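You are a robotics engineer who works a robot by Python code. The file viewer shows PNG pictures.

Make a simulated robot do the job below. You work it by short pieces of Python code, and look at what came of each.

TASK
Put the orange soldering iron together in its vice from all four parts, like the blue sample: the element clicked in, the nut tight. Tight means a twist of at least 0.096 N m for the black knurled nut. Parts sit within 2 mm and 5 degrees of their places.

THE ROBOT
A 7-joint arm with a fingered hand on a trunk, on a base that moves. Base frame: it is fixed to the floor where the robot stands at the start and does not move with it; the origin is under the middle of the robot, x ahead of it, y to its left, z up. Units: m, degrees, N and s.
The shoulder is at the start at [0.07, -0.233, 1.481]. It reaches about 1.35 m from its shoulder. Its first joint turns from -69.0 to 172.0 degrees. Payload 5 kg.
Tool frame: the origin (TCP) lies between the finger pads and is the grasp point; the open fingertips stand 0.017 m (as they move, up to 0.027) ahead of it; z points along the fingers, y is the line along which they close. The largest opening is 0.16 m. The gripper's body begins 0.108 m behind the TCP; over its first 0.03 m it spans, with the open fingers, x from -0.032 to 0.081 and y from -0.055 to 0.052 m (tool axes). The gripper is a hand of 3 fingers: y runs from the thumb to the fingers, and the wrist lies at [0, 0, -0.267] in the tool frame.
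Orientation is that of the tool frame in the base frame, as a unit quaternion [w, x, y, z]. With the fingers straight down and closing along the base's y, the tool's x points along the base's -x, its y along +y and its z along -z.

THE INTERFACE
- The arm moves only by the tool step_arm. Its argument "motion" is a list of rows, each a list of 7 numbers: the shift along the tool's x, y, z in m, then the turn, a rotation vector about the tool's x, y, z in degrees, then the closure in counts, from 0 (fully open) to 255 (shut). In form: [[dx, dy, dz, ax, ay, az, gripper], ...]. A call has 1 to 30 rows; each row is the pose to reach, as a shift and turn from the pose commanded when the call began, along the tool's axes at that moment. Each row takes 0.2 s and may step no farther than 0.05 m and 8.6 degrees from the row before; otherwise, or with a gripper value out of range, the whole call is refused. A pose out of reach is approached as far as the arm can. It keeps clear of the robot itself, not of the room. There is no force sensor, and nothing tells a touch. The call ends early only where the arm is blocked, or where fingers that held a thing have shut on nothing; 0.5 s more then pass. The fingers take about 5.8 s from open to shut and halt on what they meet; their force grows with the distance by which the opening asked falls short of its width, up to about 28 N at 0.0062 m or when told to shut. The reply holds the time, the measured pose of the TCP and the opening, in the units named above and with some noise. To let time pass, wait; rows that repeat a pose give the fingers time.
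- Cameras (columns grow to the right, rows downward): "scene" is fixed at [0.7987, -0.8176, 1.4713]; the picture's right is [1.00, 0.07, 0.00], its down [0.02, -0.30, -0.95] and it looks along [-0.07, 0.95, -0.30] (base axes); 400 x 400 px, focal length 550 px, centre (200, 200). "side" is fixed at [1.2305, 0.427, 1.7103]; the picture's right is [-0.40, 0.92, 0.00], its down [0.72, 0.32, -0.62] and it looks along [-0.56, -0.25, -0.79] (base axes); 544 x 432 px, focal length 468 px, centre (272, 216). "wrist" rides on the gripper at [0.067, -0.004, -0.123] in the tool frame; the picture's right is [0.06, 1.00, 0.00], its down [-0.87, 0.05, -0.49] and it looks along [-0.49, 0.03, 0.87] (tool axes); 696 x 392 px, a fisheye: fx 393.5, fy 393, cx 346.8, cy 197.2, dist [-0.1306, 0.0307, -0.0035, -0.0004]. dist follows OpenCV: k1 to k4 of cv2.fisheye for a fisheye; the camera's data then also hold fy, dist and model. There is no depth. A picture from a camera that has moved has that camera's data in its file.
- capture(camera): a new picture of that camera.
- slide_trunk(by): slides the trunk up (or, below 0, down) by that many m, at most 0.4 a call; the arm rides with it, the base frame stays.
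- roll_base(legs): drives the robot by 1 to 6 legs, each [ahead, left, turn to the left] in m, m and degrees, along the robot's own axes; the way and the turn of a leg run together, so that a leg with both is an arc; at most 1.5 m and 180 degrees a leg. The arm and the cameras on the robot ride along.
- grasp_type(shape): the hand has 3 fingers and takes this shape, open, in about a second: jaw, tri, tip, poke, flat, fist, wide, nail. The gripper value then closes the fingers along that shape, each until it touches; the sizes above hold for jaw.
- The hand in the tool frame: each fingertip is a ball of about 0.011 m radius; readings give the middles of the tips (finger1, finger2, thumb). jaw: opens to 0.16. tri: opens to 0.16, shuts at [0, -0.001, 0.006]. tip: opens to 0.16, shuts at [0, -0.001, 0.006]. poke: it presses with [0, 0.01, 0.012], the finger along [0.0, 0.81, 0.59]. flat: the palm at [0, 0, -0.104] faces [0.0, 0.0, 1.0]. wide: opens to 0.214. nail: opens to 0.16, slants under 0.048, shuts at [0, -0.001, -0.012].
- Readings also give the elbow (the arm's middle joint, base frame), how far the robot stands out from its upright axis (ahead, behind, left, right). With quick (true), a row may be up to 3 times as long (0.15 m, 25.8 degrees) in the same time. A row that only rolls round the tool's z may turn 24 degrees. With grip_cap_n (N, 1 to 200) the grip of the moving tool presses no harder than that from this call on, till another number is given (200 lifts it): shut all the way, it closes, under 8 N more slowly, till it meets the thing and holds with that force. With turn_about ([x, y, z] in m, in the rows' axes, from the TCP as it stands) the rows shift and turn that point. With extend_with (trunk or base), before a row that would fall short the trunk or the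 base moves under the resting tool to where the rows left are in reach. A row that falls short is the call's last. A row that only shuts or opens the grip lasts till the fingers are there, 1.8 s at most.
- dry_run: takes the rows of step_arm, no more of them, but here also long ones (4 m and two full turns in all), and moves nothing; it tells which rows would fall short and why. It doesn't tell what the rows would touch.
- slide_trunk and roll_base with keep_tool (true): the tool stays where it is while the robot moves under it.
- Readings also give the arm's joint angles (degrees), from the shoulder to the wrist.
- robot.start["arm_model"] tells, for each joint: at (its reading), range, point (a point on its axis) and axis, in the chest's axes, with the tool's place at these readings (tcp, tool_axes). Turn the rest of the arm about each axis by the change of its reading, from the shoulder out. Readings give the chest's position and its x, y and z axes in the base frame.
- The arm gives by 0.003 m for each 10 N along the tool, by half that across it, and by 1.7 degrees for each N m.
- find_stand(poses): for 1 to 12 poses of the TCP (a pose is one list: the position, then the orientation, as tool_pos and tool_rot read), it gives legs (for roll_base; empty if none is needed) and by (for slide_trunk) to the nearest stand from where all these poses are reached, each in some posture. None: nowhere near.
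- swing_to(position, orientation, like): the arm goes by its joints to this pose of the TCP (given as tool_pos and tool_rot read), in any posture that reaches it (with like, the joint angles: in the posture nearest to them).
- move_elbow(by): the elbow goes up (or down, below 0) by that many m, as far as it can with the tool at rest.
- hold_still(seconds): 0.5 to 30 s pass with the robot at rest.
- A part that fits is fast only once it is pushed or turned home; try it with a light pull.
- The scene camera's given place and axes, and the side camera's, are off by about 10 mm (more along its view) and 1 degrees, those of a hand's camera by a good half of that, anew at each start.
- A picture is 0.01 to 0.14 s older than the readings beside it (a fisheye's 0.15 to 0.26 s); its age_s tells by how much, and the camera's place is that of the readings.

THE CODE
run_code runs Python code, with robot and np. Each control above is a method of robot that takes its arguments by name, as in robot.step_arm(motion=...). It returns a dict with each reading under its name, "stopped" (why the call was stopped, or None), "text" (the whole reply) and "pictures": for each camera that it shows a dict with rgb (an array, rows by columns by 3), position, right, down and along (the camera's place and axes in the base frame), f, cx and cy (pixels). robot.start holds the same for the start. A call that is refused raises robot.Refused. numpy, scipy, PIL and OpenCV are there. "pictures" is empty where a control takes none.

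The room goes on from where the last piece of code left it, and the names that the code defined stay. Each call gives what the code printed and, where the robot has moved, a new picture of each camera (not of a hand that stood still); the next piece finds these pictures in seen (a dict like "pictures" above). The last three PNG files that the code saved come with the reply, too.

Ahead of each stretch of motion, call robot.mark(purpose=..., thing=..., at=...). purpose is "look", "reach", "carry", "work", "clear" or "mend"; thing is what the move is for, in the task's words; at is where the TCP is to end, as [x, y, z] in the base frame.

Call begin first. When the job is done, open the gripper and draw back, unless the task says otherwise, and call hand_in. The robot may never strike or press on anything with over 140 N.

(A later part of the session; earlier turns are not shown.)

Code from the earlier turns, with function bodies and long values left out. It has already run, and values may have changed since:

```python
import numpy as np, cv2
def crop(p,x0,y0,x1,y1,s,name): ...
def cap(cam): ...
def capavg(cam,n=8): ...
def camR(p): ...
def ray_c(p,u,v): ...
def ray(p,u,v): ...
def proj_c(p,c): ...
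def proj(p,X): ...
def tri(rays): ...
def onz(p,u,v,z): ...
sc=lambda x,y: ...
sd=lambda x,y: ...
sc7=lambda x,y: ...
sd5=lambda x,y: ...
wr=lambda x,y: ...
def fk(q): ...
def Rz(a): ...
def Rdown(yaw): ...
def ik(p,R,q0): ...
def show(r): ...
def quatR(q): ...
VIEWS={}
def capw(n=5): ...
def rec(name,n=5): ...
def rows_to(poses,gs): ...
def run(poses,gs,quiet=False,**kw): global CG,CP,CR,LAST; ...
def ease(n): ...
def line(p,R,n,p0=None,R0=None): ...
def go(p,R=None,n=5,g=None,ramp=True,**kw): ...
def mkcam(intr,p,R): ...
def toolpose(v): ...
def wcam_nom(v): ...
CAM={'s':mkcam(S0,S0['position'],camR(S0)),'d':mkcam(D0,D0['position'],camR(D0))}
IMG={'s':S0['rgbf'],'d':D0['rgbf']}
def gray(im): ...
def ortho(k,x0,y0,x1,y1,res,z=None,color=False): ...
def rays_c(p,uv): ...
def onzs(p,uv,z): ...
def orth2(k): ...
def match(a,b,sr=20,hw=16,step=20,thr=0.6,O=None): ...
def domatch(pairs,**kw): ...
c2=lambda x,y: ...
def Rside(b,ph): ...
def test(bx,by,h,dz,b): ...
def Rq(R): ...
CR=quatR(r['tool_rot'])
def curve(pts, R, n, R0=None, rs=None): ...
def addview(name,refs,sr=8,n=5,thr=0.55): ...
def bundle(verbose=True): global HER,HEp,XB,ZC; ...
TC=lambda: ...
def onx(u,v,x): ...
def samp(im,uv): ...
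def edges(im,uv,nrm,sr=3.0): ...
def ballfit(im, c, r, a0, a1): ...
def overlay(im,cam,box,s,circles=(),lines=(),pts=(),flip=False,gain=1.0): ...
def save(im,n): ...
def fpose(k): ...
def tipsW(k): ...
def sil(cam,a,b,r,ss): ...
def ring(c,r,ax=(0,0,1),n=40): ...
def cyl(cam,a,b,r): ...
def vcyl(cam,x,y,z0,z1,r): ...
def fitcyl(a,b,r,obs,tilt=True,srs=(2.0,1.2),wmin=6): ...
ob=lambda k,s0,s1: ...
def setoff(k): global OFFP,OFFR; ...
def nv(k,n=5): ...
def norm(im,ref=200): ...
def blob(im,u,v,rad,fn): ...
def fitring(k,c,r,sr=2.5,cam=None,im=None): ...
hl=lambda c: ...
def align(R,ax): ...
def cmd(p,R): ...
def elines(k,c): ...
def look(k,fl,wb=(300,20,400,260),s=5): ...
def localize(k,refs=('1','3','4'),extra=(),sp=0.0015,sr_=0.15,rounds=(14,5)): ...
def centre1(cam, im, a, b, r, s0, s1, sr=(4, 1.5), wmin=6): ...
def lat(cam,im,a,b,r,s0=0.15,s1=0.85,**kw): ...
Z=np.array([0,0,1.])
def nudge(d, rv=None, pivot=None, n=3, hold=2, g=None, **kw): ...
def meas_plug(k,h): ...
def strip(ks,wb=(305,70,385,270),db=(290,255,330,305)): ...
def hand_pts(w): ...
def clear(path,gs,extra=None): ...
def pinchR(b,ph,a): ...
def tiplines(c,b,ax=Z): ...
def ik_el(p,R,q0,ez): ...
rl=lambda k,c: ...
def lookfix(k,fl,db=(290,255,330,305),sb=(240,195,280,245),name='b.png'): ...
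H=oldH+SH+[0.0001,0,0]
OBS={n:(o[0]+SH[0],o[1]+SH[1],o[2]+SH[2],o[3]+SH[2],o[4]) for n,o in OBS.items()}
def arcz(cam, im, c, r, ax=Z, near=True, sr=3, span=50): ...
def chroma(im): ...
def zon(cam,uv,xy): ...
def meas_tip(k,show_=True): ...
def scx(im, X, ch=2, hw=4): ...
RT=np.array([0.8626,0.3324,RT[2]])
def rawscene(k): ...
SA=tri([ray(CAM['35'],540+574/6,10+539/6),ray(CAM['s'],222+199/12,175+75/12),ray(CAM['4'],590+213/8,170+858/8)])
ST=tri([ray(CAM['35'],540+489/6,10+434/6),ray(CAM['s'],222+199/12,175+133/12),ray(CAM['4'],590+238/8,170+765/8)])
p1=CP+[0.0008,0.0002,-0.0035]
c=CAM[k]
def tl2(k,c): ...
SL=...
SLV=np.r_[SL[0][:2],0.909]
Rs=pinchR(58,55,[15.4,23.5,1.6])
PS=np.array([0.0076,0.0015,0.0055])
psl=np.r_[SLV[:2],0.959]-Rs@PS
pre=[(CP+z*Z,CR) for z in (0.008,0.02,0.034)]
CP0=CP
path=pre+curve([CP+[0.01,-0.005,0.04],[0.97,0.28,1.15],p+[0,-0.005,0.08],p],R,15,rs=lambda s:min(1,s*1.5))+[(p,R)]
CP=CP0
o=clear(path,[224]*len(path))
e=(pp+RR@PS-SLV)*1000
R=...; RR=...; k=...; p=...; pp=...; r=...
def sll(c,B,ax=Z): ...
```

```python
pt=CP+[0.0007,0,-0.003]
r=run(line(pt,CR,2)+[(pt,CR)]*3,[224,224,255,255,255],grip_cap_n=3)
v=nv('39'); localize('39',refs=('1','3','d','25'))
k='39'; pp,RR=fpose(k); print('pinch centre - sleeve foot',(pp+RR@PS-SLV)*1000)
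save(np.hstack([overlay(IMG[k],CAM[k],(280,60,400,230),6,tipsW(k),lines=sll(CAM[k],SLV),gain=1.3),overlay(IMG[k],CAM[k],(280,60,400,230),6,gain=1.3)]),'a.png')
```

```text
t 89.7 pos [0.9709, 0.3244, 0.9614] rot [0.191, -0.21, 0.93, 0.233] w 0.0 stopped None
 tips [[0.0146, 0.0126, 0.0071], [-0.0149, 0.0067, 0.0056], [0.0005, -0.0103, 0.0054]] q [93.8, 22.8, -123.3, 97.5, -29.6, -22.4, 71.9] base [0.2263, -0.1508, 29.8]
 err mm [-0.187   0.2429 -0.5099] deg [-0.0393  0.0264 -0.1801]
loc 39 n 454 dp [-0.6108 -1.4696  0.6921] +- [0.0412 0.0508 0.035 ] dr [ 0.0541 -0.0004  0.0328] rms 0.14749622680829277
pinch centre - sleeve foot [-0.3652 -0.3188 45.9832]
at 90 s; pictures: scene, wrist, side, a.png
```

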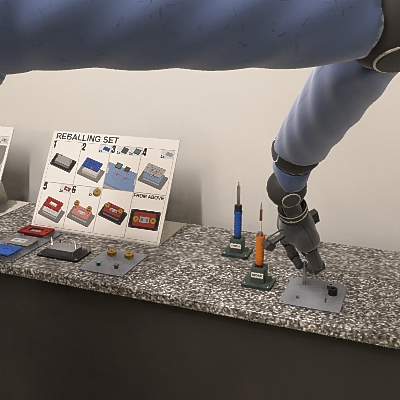

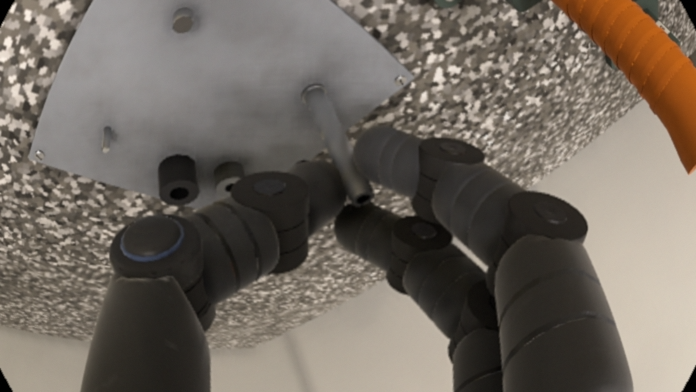

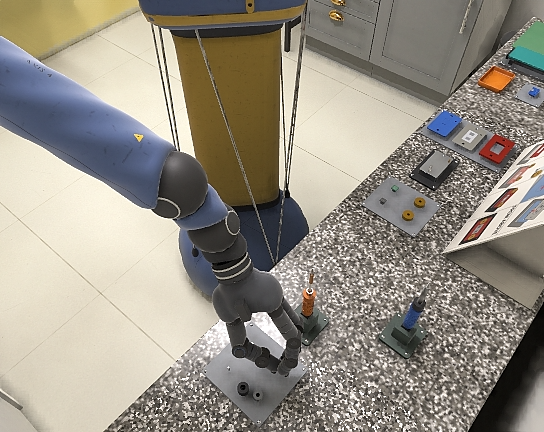

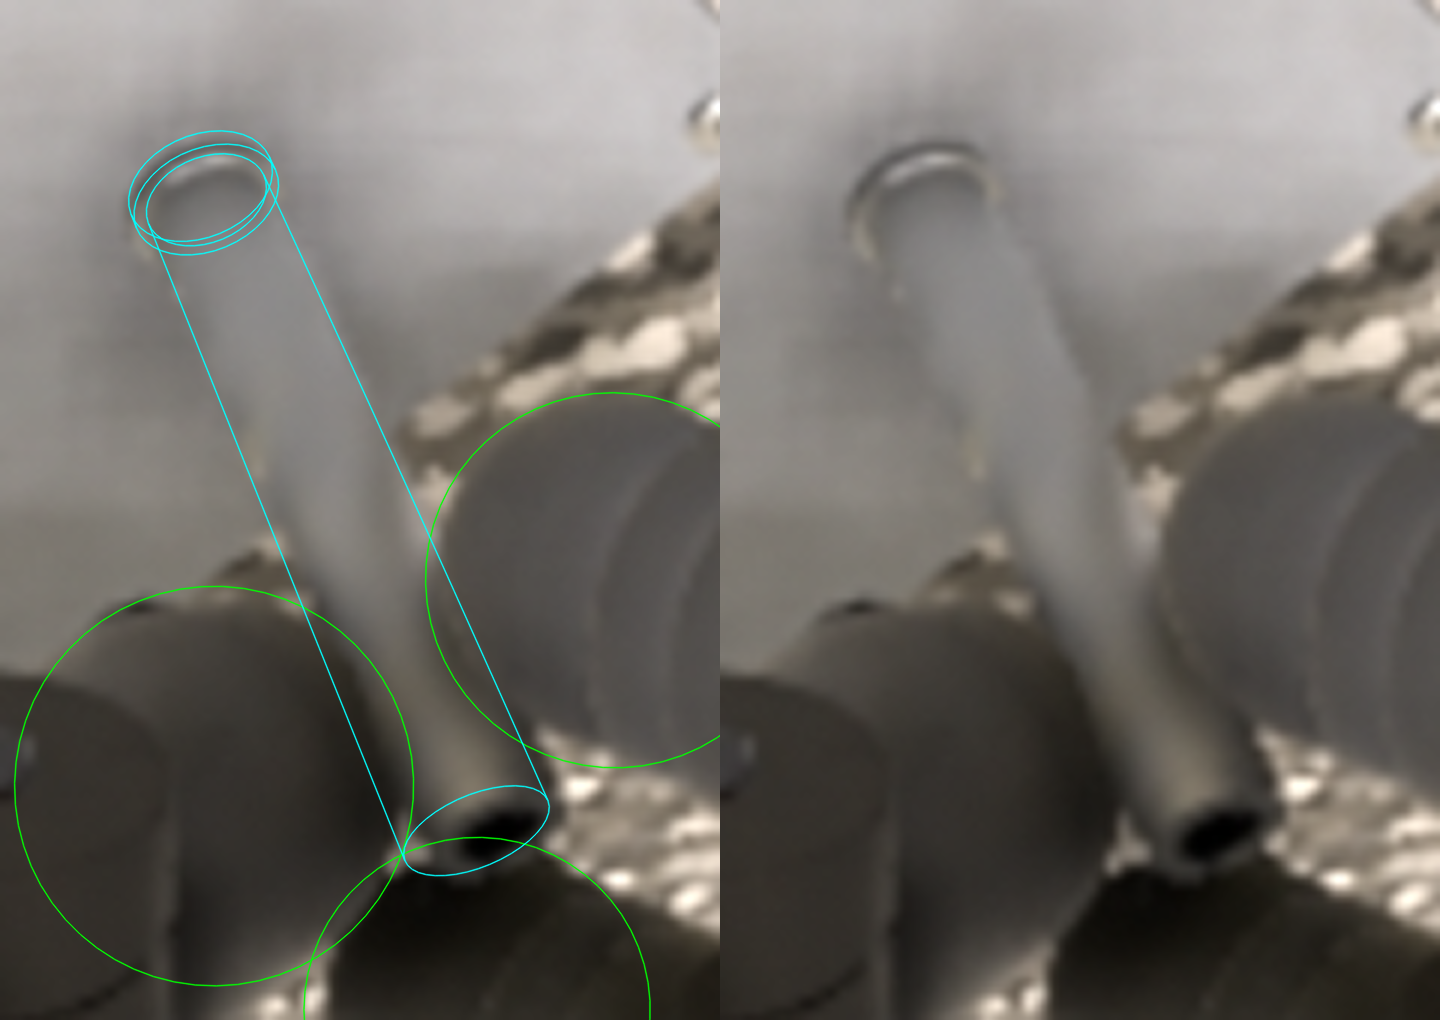

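```python
robot.mark(purpose='carry',thing='sleeve',at=[float(x) for x in H+0.052*Z])
pp,RR=fpose('39'); sB=RR.T@(SLV+0.0006*Z-pp); sT=RR.T@(onz(CAM['39'],280+500/6,60+833/6,0.9658)-pp); sX=(sB-sT)/np.linalg.norm(sB-sT); print(sB,sT,np.degrees((RR@-sX)[:2]))
path=[(CP+z*Z,CR) for z in (0.002,0.007,0.014,0.022,0.030,0.037,0.042,0.042)]
del OBS['sleeve']; OBS['peg2']=(SLV[0],SLV[1],0.9,0.94,0.003); clear(path,[255]*8)
r=run(path,[255]*8)
v=nv('40'); localize('40',refs=('1','3','d','25'))
def sl(k,c):
    p,R=fpose(k); return sll(c,p+R@sB,-R@sX)
k='40'
save(np.hstack([overlay(IMG[k],CAM[k],(260,10,400,230),5,lines=sl(k,CAM[k]),gain=1.3),overlay(IMG[k],CAM[k],(260,10,400,230),5,gain=1.3)]),'a.png')
save(np.hstack([overlay(v['s']['rgbf'],CAM['s'],(285,240,325,295),14,lines=sl(k,CAM['s'])),overlay(v['s']['rgbf'],CAM['s'],(285,240,325,295),14)]),'b.png')
```

```text
[ 0.0278 -0.0145  0.0429] [ 0.003   0.0064 -0.0031] [-1.0718  0.6038]
{'handle': (33, 0), 'rod': (41, 1), 'vice': (52, 0), 'sample': (182, 0), 'nut': (46, 0), 'holder': (41, 0), 'peg': (58, 0), 'apex': (45, 6), 'peg2': (8, 0), 'mat': (35, 0)}
t 91.4 pos [0.97, 0.323, 1.0035] rot [0.19, -0.21, 0.93, 0.232] w 0.0 stopped None
 tips [[0.0146, 0.0126, 0.0071], [-0.015, 0.0062, 0.0063], [0.0005, -0.0103, 0.0054]] q [96.8, 23.5, -122.0, 99.7, -32.6, -21.2, 74.1] base [0.2263, -0.1508, 29.8]
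 err mm [-1.087  -1.1571 -0.4099] deg [-0.1701  0.1087 -0.1753]
loc 40 n 495 dp [-0.3988  0.2435 -3.1434] +- [0.0455 0.0499 0.042 ] dr [ 0.1856 -0.0749  0.0101] rms 0.13923806792778354
at 91 s; pictures: scene, wrist, side, a.png, b.png
```

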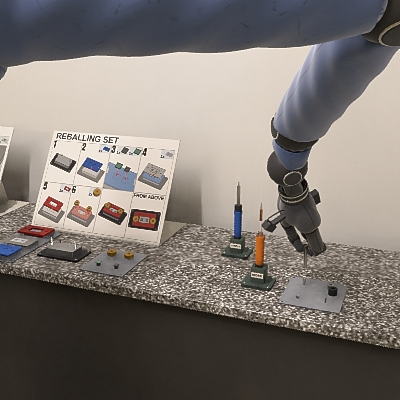

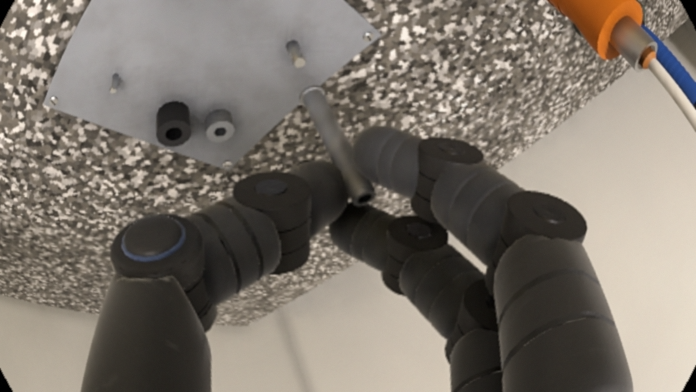

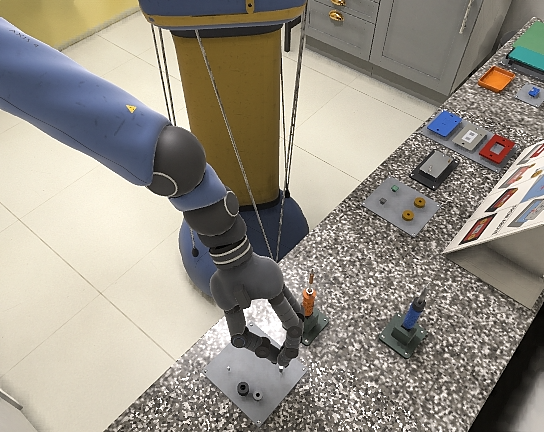

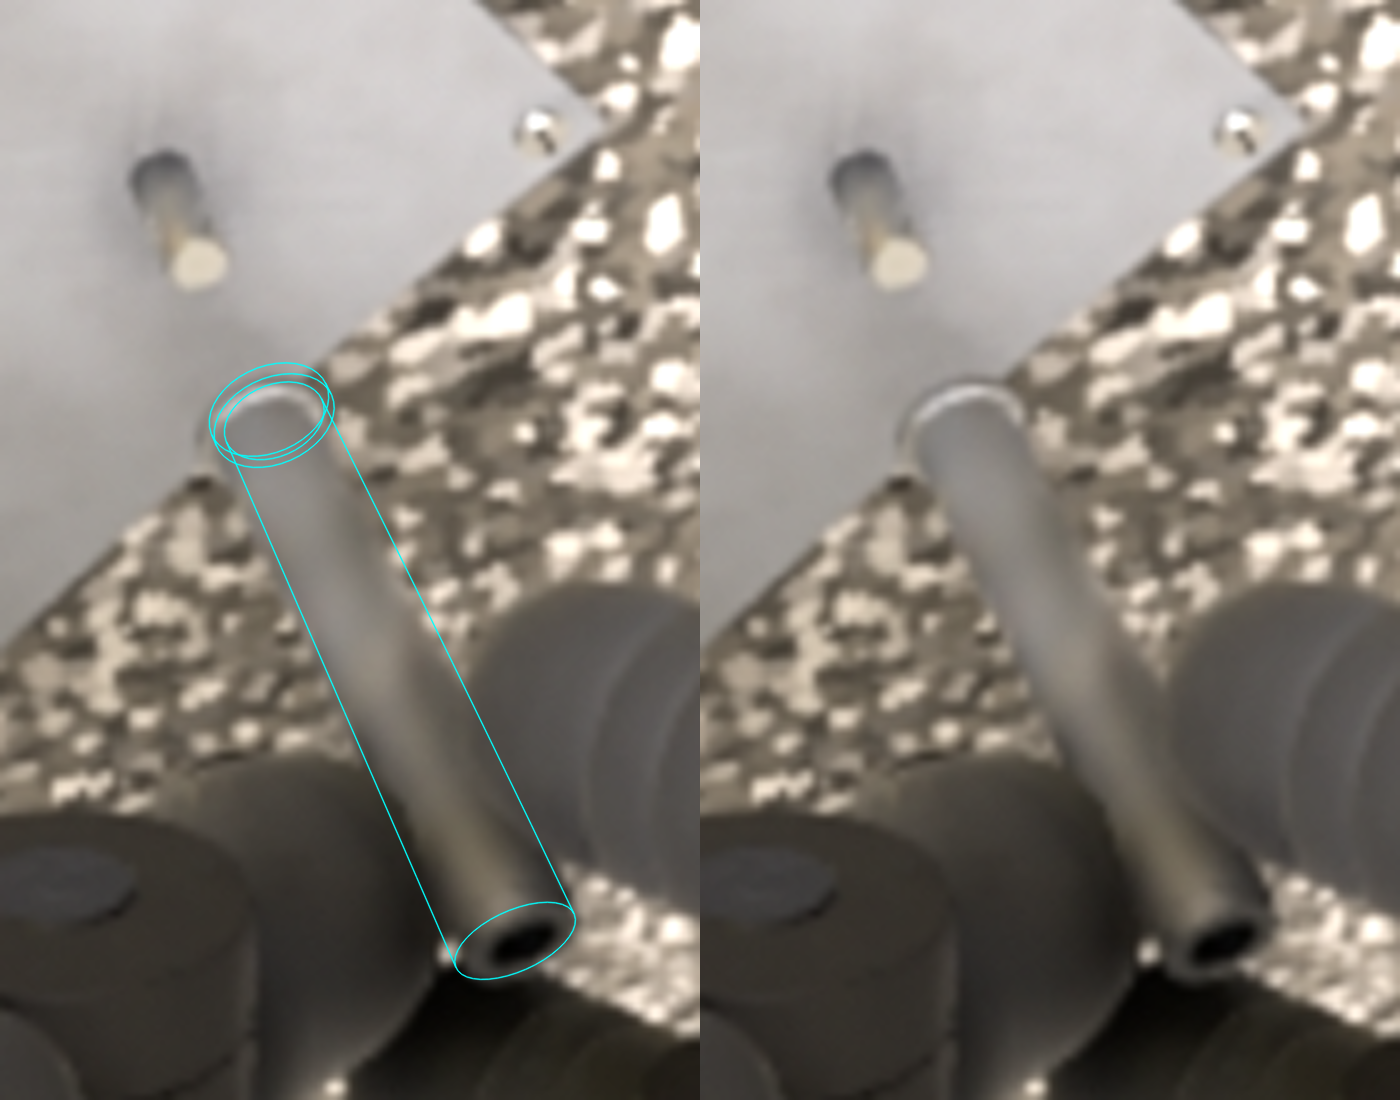

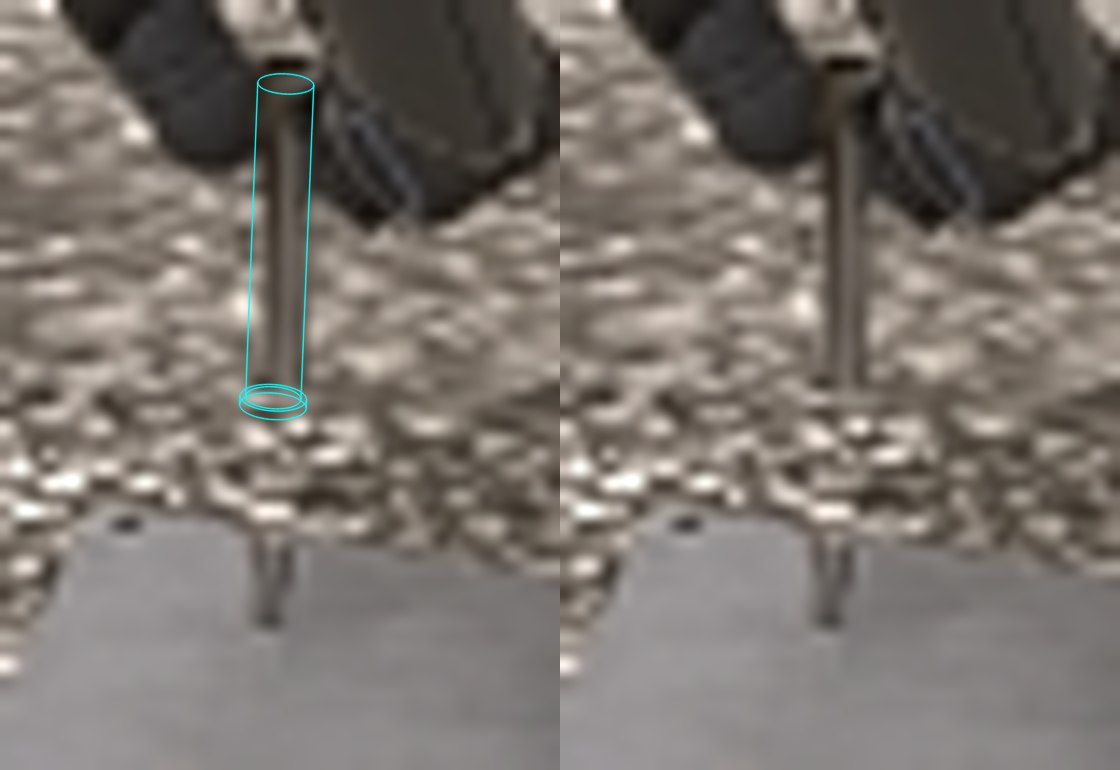

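```python
AP=np.r_[RT[:2],1.103]
setoff('33'); OFFT=VIEWS['33']['cmd'][1].T@OFFP
Ri=align(Rz(-16)@Rs,sX); p,R=cmd(AP+0.007*Z-Ri@sB,Ri)
path=curve([CP+[0,0,0.14],p+[0.07,-0.01,0.03],p+0.02*Z,p],R,16,rs=lambda s:s*s)+[(p,R)]*2
ex=np.array([np.r_[sB-sX*t,0.005] for t in (0,0.01,0.02,0.03)])
o=clear(path,[255]*18,extra=ex); print(np.round(np.array(o['apex'])*1000))
d=robot.dry_run(motion=rows_to(path,[255]*len(path)))['text']; print(d)
if d.startswith('every row'):
    r=run(path,[255]*18); v=nv('41'); localize('41',refs=('1','3','d','25'))
def meas_sl(k):
    c=CAM[k]; p,R=fpose(k); B=p+R@sB; ax=-R@sX; im=VIEWS[k]['s']['rgbf']
    print('model: foot - apex',(B-AP)*1000,'tilt',np.degrees(ax[:2]))
    for nm,(cc,ii,sr) in (('wrist',(c,IMG[k],(4,1.5))),('scene',(CAM['s'],im,(1.6,1)))):
        for a,b in ((0.002,0.016),(0.016,0.029)):
            q=lat(cc,ii,B+a*ax,B+b*ax,0.0044,s0=0.05,s1=0.95,sr=sr); print(nm,a,'%.2f w %.2f'%(q[0]*1e3,q[2]*1e3),q[1])
    save(np.hstack([overlay(IMG[k],c,(250,0,390,220),5,lines=sl(k,c)+tl2(k,c)),overlay(IMG[k],c,(250,0,390,220),5)]),'a.png')
    box=(246,170,276,240); save(np.hstack([overlay(im,CAM['s'],box,16,lines=sl(k,CAM['s'])+tl2(k,CAM['s'])),overlay(im,CAM['s'],box,16)]),'b.png')
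meas_sl('41')
```

```text
off [-0.3227  0.0146 -0.5174] [-0.0033 -0.0366  0.0985]
{'handle': (49, 0), 'rod': (13, 15), 'vice': (77, 0), 'sample': (155, 15), 'nut': (74, 0), 'holder': (69, 0), 'peg': (98, 0), 'apex': (2, 15), 'peg2': (27, 0), 'mat': (57, 0)}
[43. 42. 45. 53. 57. 62. 61. 54. 43. 34. 25. 18. 13.  8.  5.  2.  2.  2.]
every row is in reach
fingertips at the last pose, as now bent (base frame): [[0.853, 0.342, 1.155], [0.881, 0.337, 1.167], [0.871, 0.321, 1.155]]
t 95.1 pos [0.8672, 0.3278, 1.163] rot [0.212, -0.078, 0.951, 0.212] w 0.0 stopped None
 tips [[0.0146, 0.0126, 0.0071], [-0.0149, 0.0047, 0.0055], [0.0005, -0.0103, 0.0054]] q [109.4, 16.7, -115.2, 113.1, -55.6, -24.4, 113.4] base [0.2263, -0.1508, 29.8]
 err mm [-0.4289 -0.333   0.8477] deg [-0.1609  0.3307 -0.0677]
loc 41 n 608 dp [-0.2369 -1.0173 -0.8955] +- [0.1487 0.184  0.1504] dr [ 0.2547 -0.1618  0.0301] rms 0.10161914492974096
model: foot - apex [-0.3086 -0.6159  6.7627] tilt [ 0.1324 -0.0906]
wrist 0.002 0.15 w 11.07 [ 0.5346 -0.8451 -0.0026]
wrist 0.016 0.19 w 9.56 [ 0.535  -0.8448 -0.0026]
scene 0.002 1.28 w 8.53 [ 0.9986 -0.0522 -0.0024]
scene 0.016 0.73 w 8.53 [ 0.9987 -0.0517 -0.0024]
at 95 s; pictures: scene, wrist, side, a.png, b.png
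```

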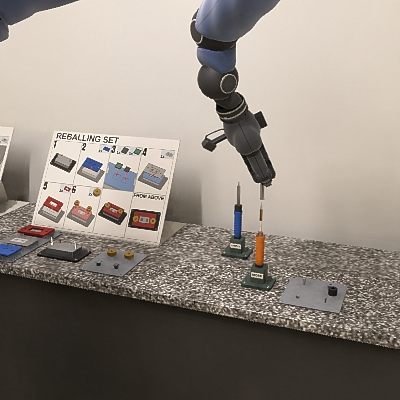

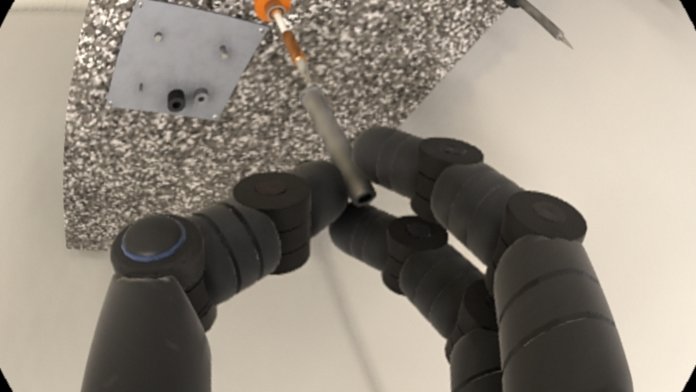

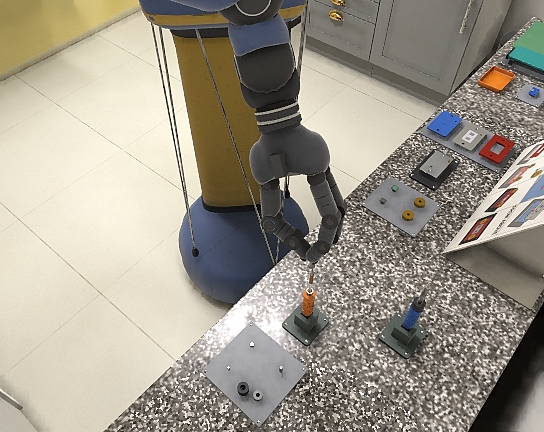

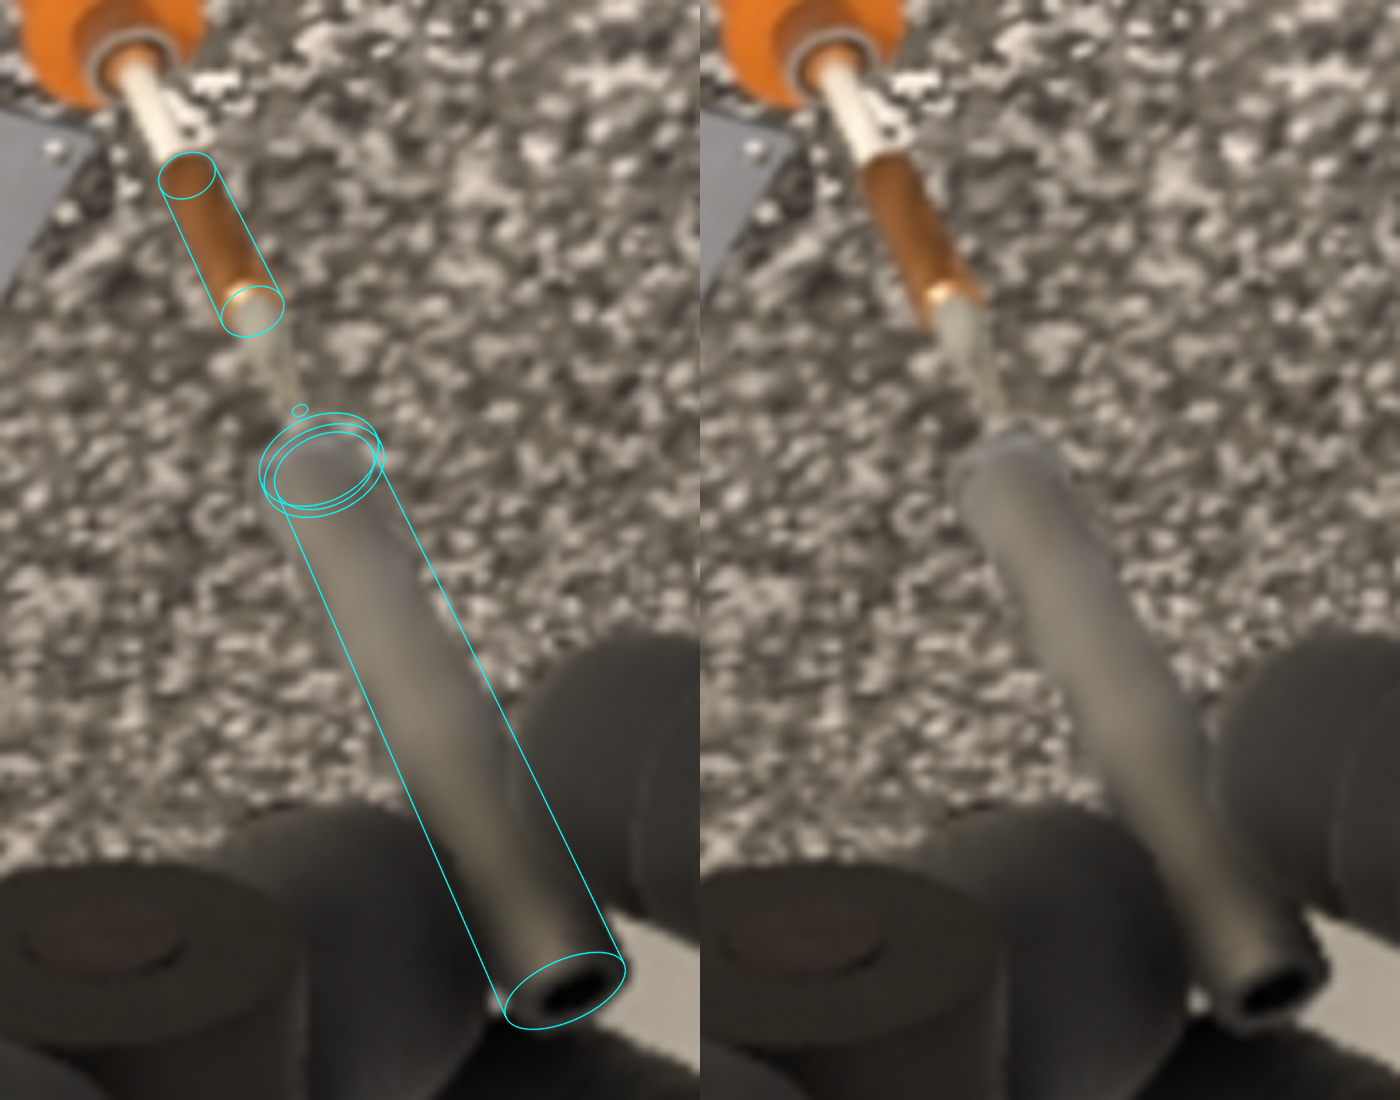

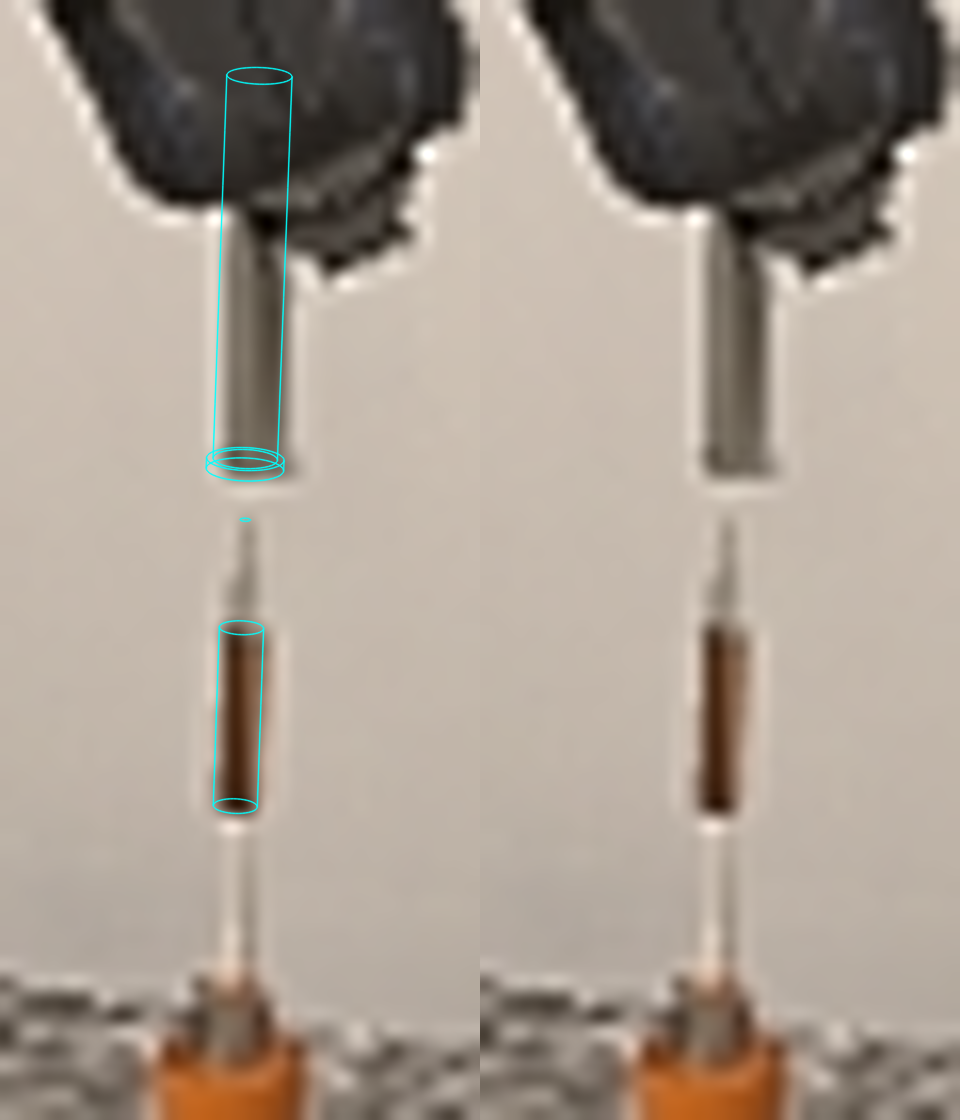

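```python
pp,RR=fpose('41'); sB=sB+RR.T@np.array([0.00147,-0.0006,0.0003]); sX=(sB-sT)/np.linalg.norm(sB-sT)
AP=AP+[0.0002,0,0]
setoff('41'); OFFT=CR.T@OFFP
Ri=align(RR,sX); p1,R=cmd(AP+0.001*Z-Ri@sB,Ri); p2=p1-0.011*Z
r=run(line(p1,R,2)+line(p2,R,3,p0=p1,R0=R)+[(p2,R)]*2,[255]*7)
v=nv('42'); localize('42',refs=('1','3','d','25')); meas_sl('42')
```

```text
off [-0.1463  0.6499 -0.2553] [-0.0939 -0.169   0.037 ]
t 96.6 pos [0.868, 0.3276, 1.1458] rot [0.204, -0.077, 0.951, 0.218] w 0.0 stopped None
 tips [[0.0146, 0.0126, 0.0071], [-0.0149, 0.0047, 0.0055], [0.0005, -0.0103, 0.0054]] q [107.7, 17.2, -115.4, 112.5, -54.2, -25.0, 112.4] base [0.2263, -0.1508, 29.8]
 err mm [ 0.0861 -1.274   0.8465] deg [-0.0761 -0.0935  0.1678]
loc 42 n 517 dp [-0.4621 -0.0907 -1.1877] +- [0.1629 0.1784 0.1541] dr [ 0.0469  0.0053 -0.2116] rms 0.09517936718678635
model: foot - apex [  0.5244  -0.1255 -10.3253] tilt [-0.2572  0.1233]
wrist 0.002 -0.14 w 9.39 [ 0.5483 -0.8362  0.0043]
wrist 0.016 0.07 w 10.16 [ 0.5464 -0.8375  0.0043]
scene 0.002 0.74 w 9.07 [ 0.9987 -0.0503  0.0046]
scene 0.016 0.46 w 8.53 [ 0.9987 -0.0501  0.0046]
at 97 s; pictures: scene, wrist, side, a.png, b.png
```

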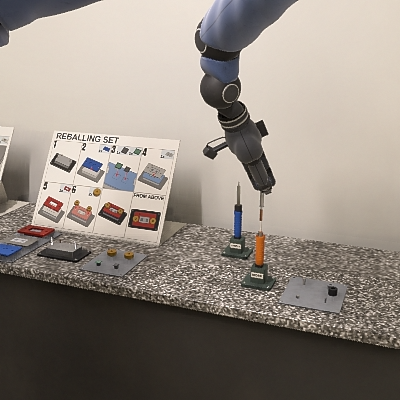

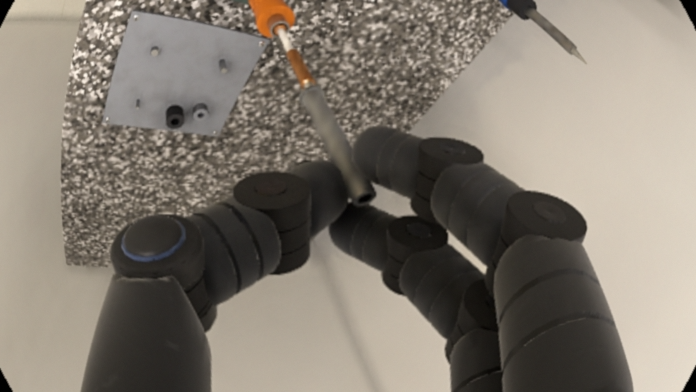

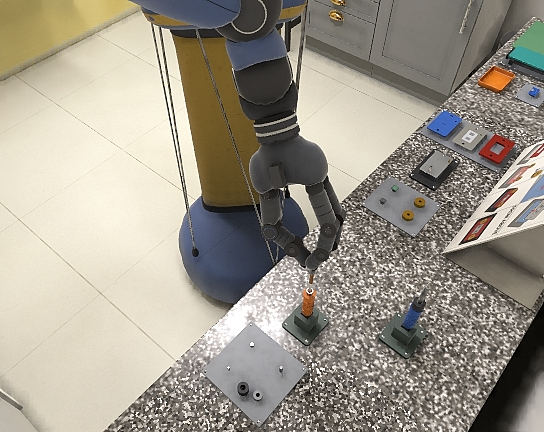

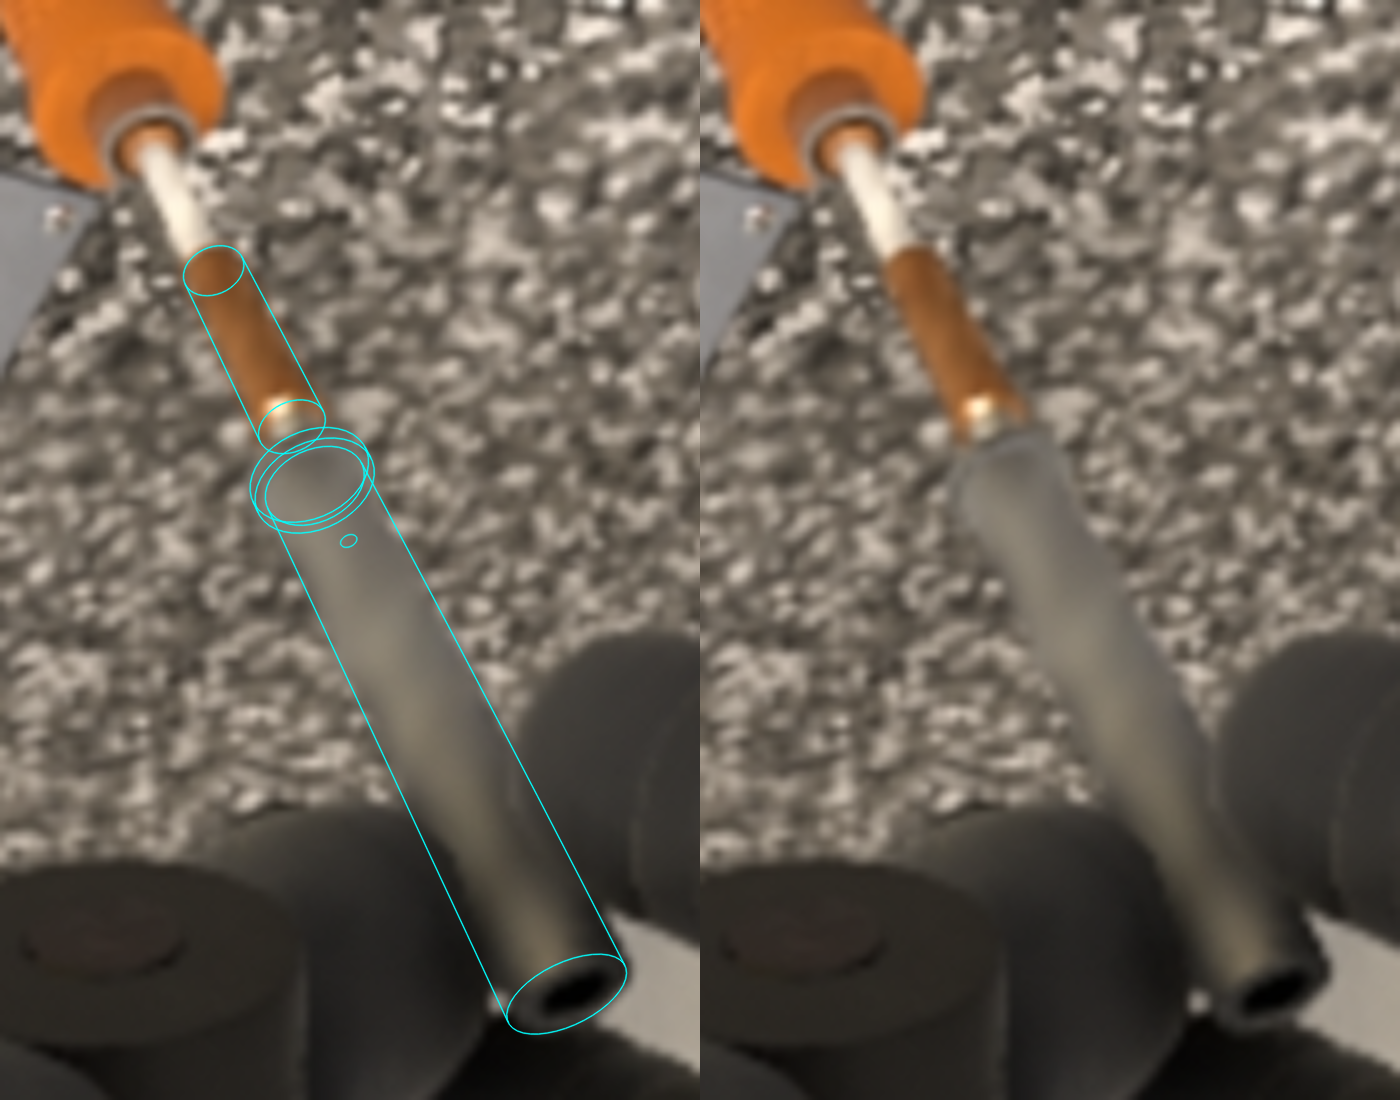

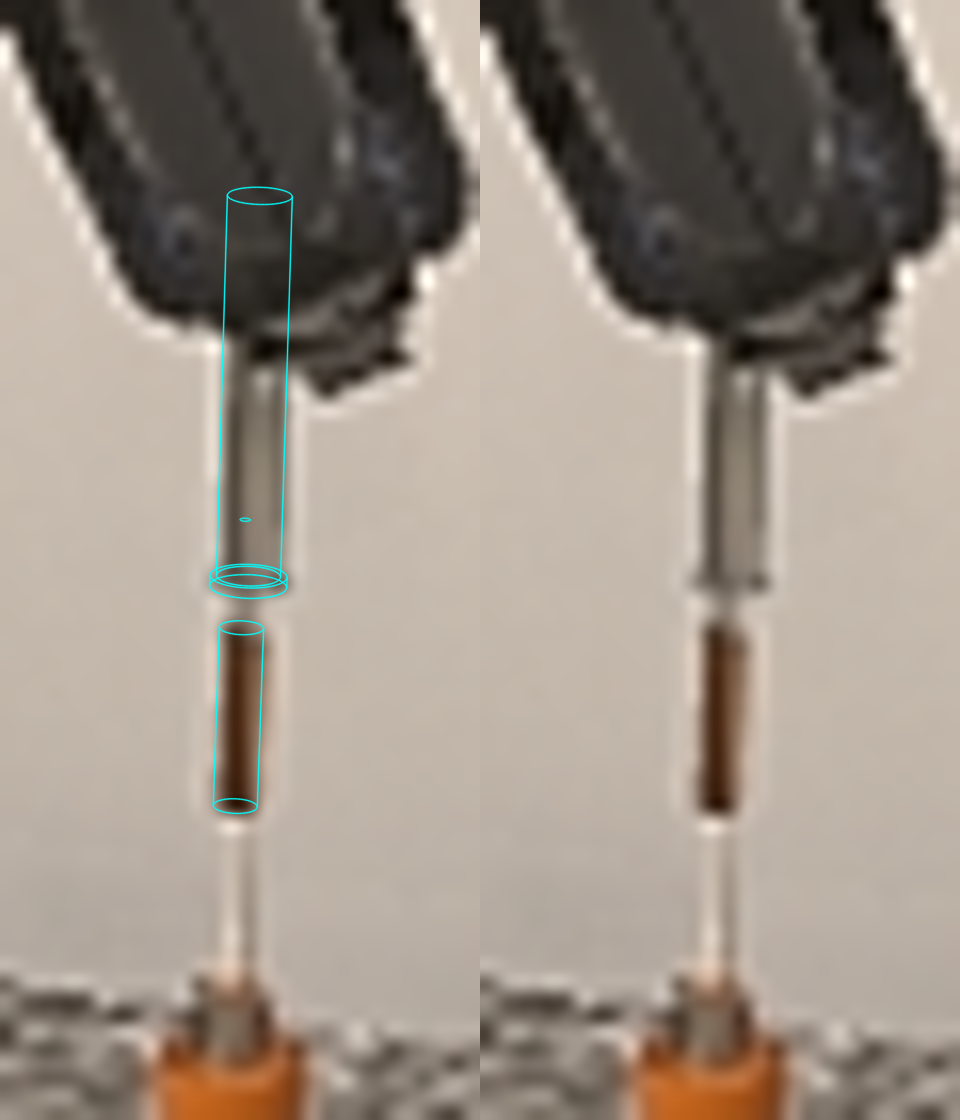

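```python
p1=CP+[-0.0009,-0.0002,-0.001]
r=run([(p1-z*Z,CR) for z in (0,0.002,0.005,0.008,0.011,0.014,0.014)],[255]*7)
v=nv('43'); localize('43',refs=('1','3','d','25')); meas_sl('43')
```

```text
t 98.3 pos [0.8668, 0.3294, 1.1315] rot [0.204, -0.077, 0.951, 0.218] w 0.0 stopped None
 tips [[0.0146, 0.0126, 0.0071], [-0.0149, 0.0047, 0.0055], [0.0005, -0.0103, 0.0054]] q [106.6, 16.9, -116.0, 112.3, -53.5, -26.2, 112.0] base [0.2263, -0.1508, 29.8]
 err mm [-0.2139  0.726   1.5465] deg [-0.0761 -0.0935  0.1678]
loc 43 n 498 dp [ 0.2558 -1.0809 -1.6716] +- [0.1527 0.1582 0.1484] dr [ 0.0837  0.0103 -0.1996] rms 0.12008460787636703
model: foot - apex [  0.0367   0.7167 -25.1058] tilt [-0.2522  0.0864]
wrist 0.002 -0.02 w 9.46 [ 0.5476 -0.8367  0.0037]
wrist 0.016 0.16 w 9.08 [ 0.5458 -0.8379  0.0037]
scene 0.002 -0.22 w 8.80 [ 0.9988 -0.049   0.0045]
scene 0.016 -0.49 w 8.80 [ 0.9988 -0.0488  0.0045]
at 98 s; pictures: scene, wrist, side, a.png, b.png
```

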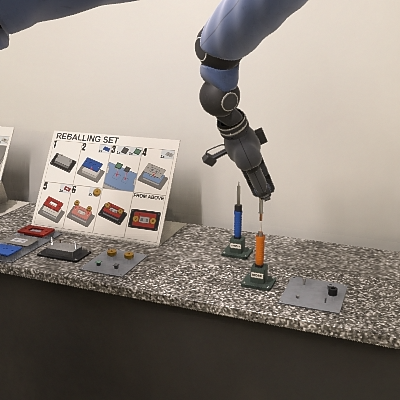

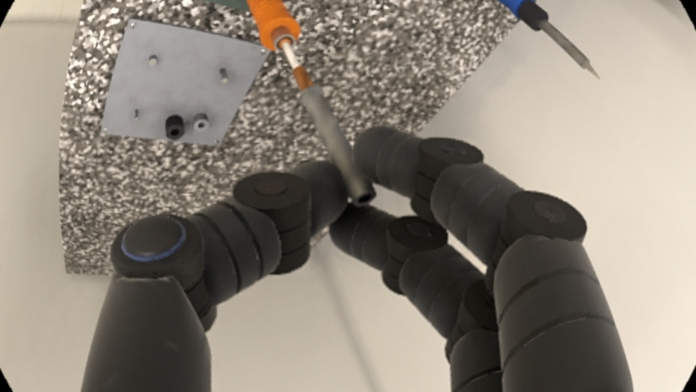

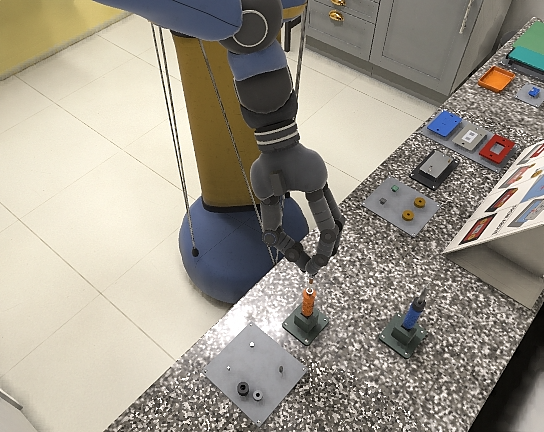

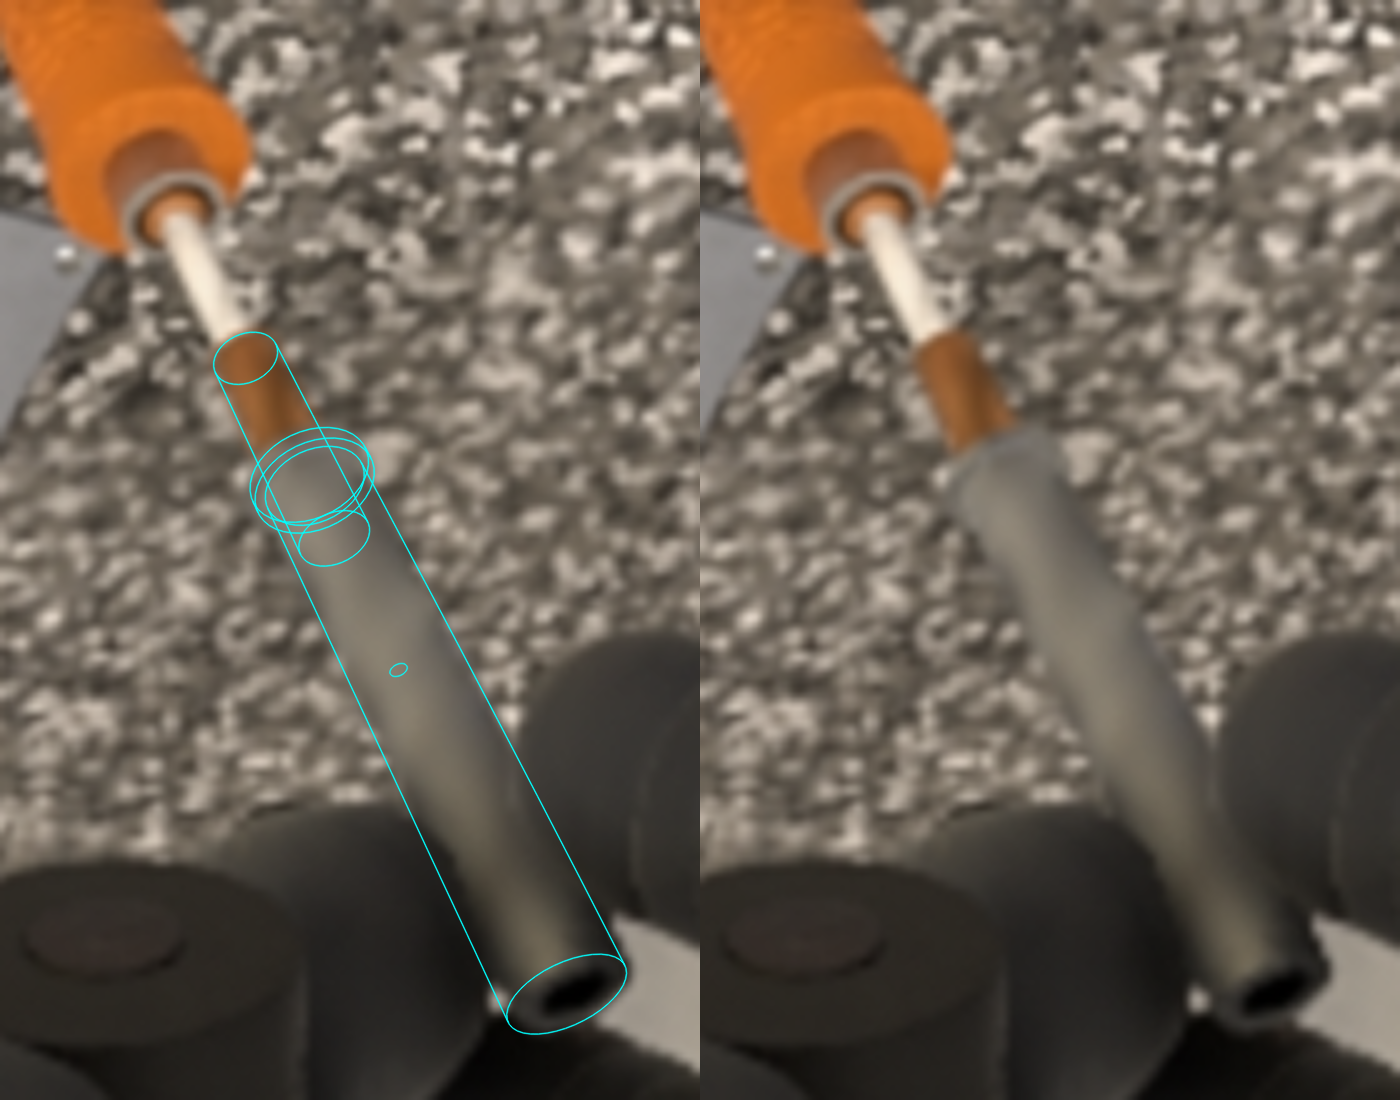

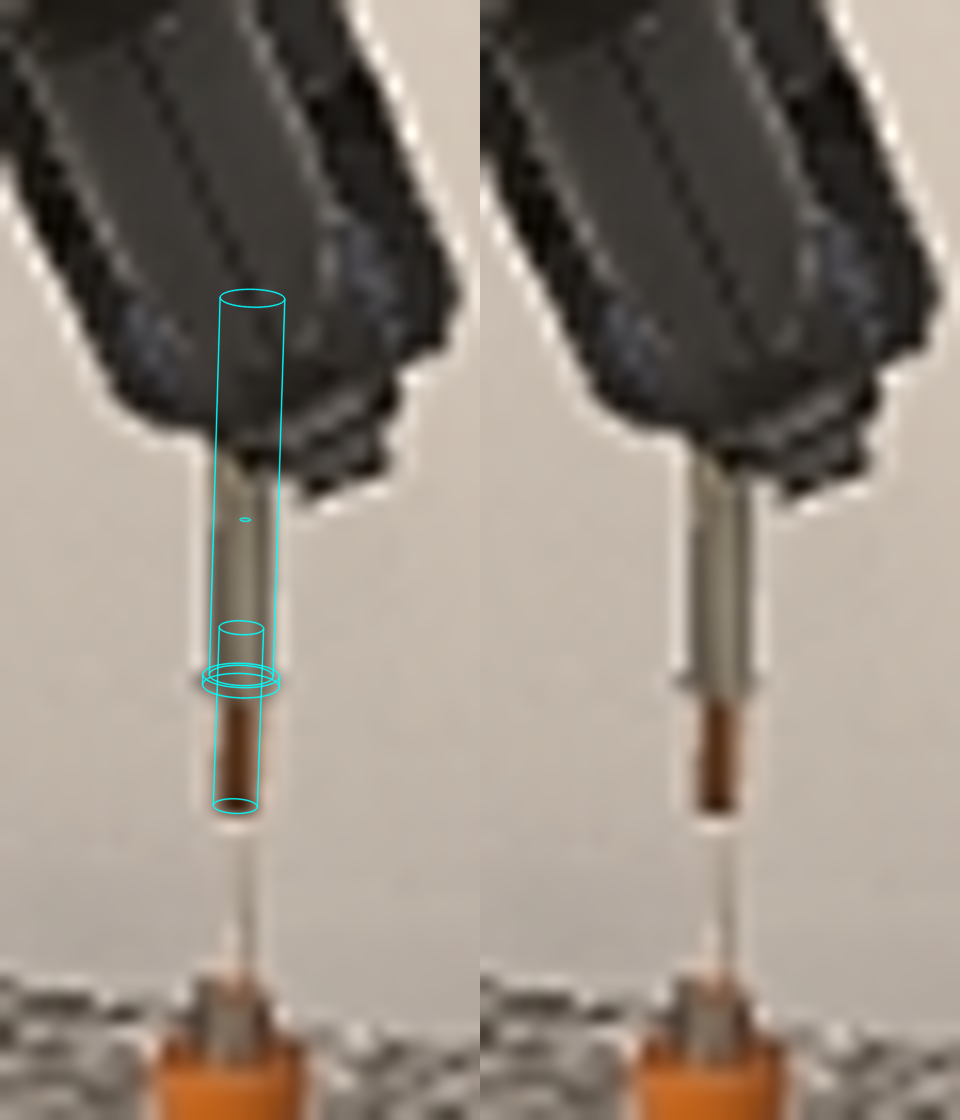

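```python
r=nudge([0.0007,-0.0003,-0.040],n=9,hold=1)
v=nv('44'); localize('44',refs=('1','3','d','25')); meas_sl('44')
```

```text
t 100.4 pos [0.8666, 0.3285, 1.0908] rot [0.204, -0.077, 0.951, 0.218] w 0.0 stopped None
 tips [[0.0146, 0.0126, 0.0071], [-0.0149, 0.0047, 0.0055], [0.0005, -0.0103, 0.0054]] q [103.6, 16.4, -117.6, 111.1, -51.4, -28.9, 110.4] base [0.2263, -0.1508, 29.8]
 err mm [-1.1139  0.126   0.8465] deg [-0.0761 -0.0935  0.1678]
loc 44 n 429 dp [-0.0134 -0.938   0.3268] +- [0.1081 0.1108 0.1154] dr [ 0.0502  0.017  -0.1971] rms 0.11762550064096021
model: foot - apex [ -0.4388  -0.0709 -63.8097] tilt [-0.2455  0.1199]
wrist 0.002 0.45 w 10.81 [ 0.5445 -0.8387  0.0041]
wrist 0.016 -0.06 w 9.41 [ 0.5483 -0.8363  0.0041]
scene 0.002 1.17 w 8.80 [ 0.9988 -0.0497  0.0044]
scene 0.016 0.89 w 8.80 [ 0.9988 -0.0495  0.0044]
at 100 s; pictures: scene, wrist, side, a.png, b.png
```

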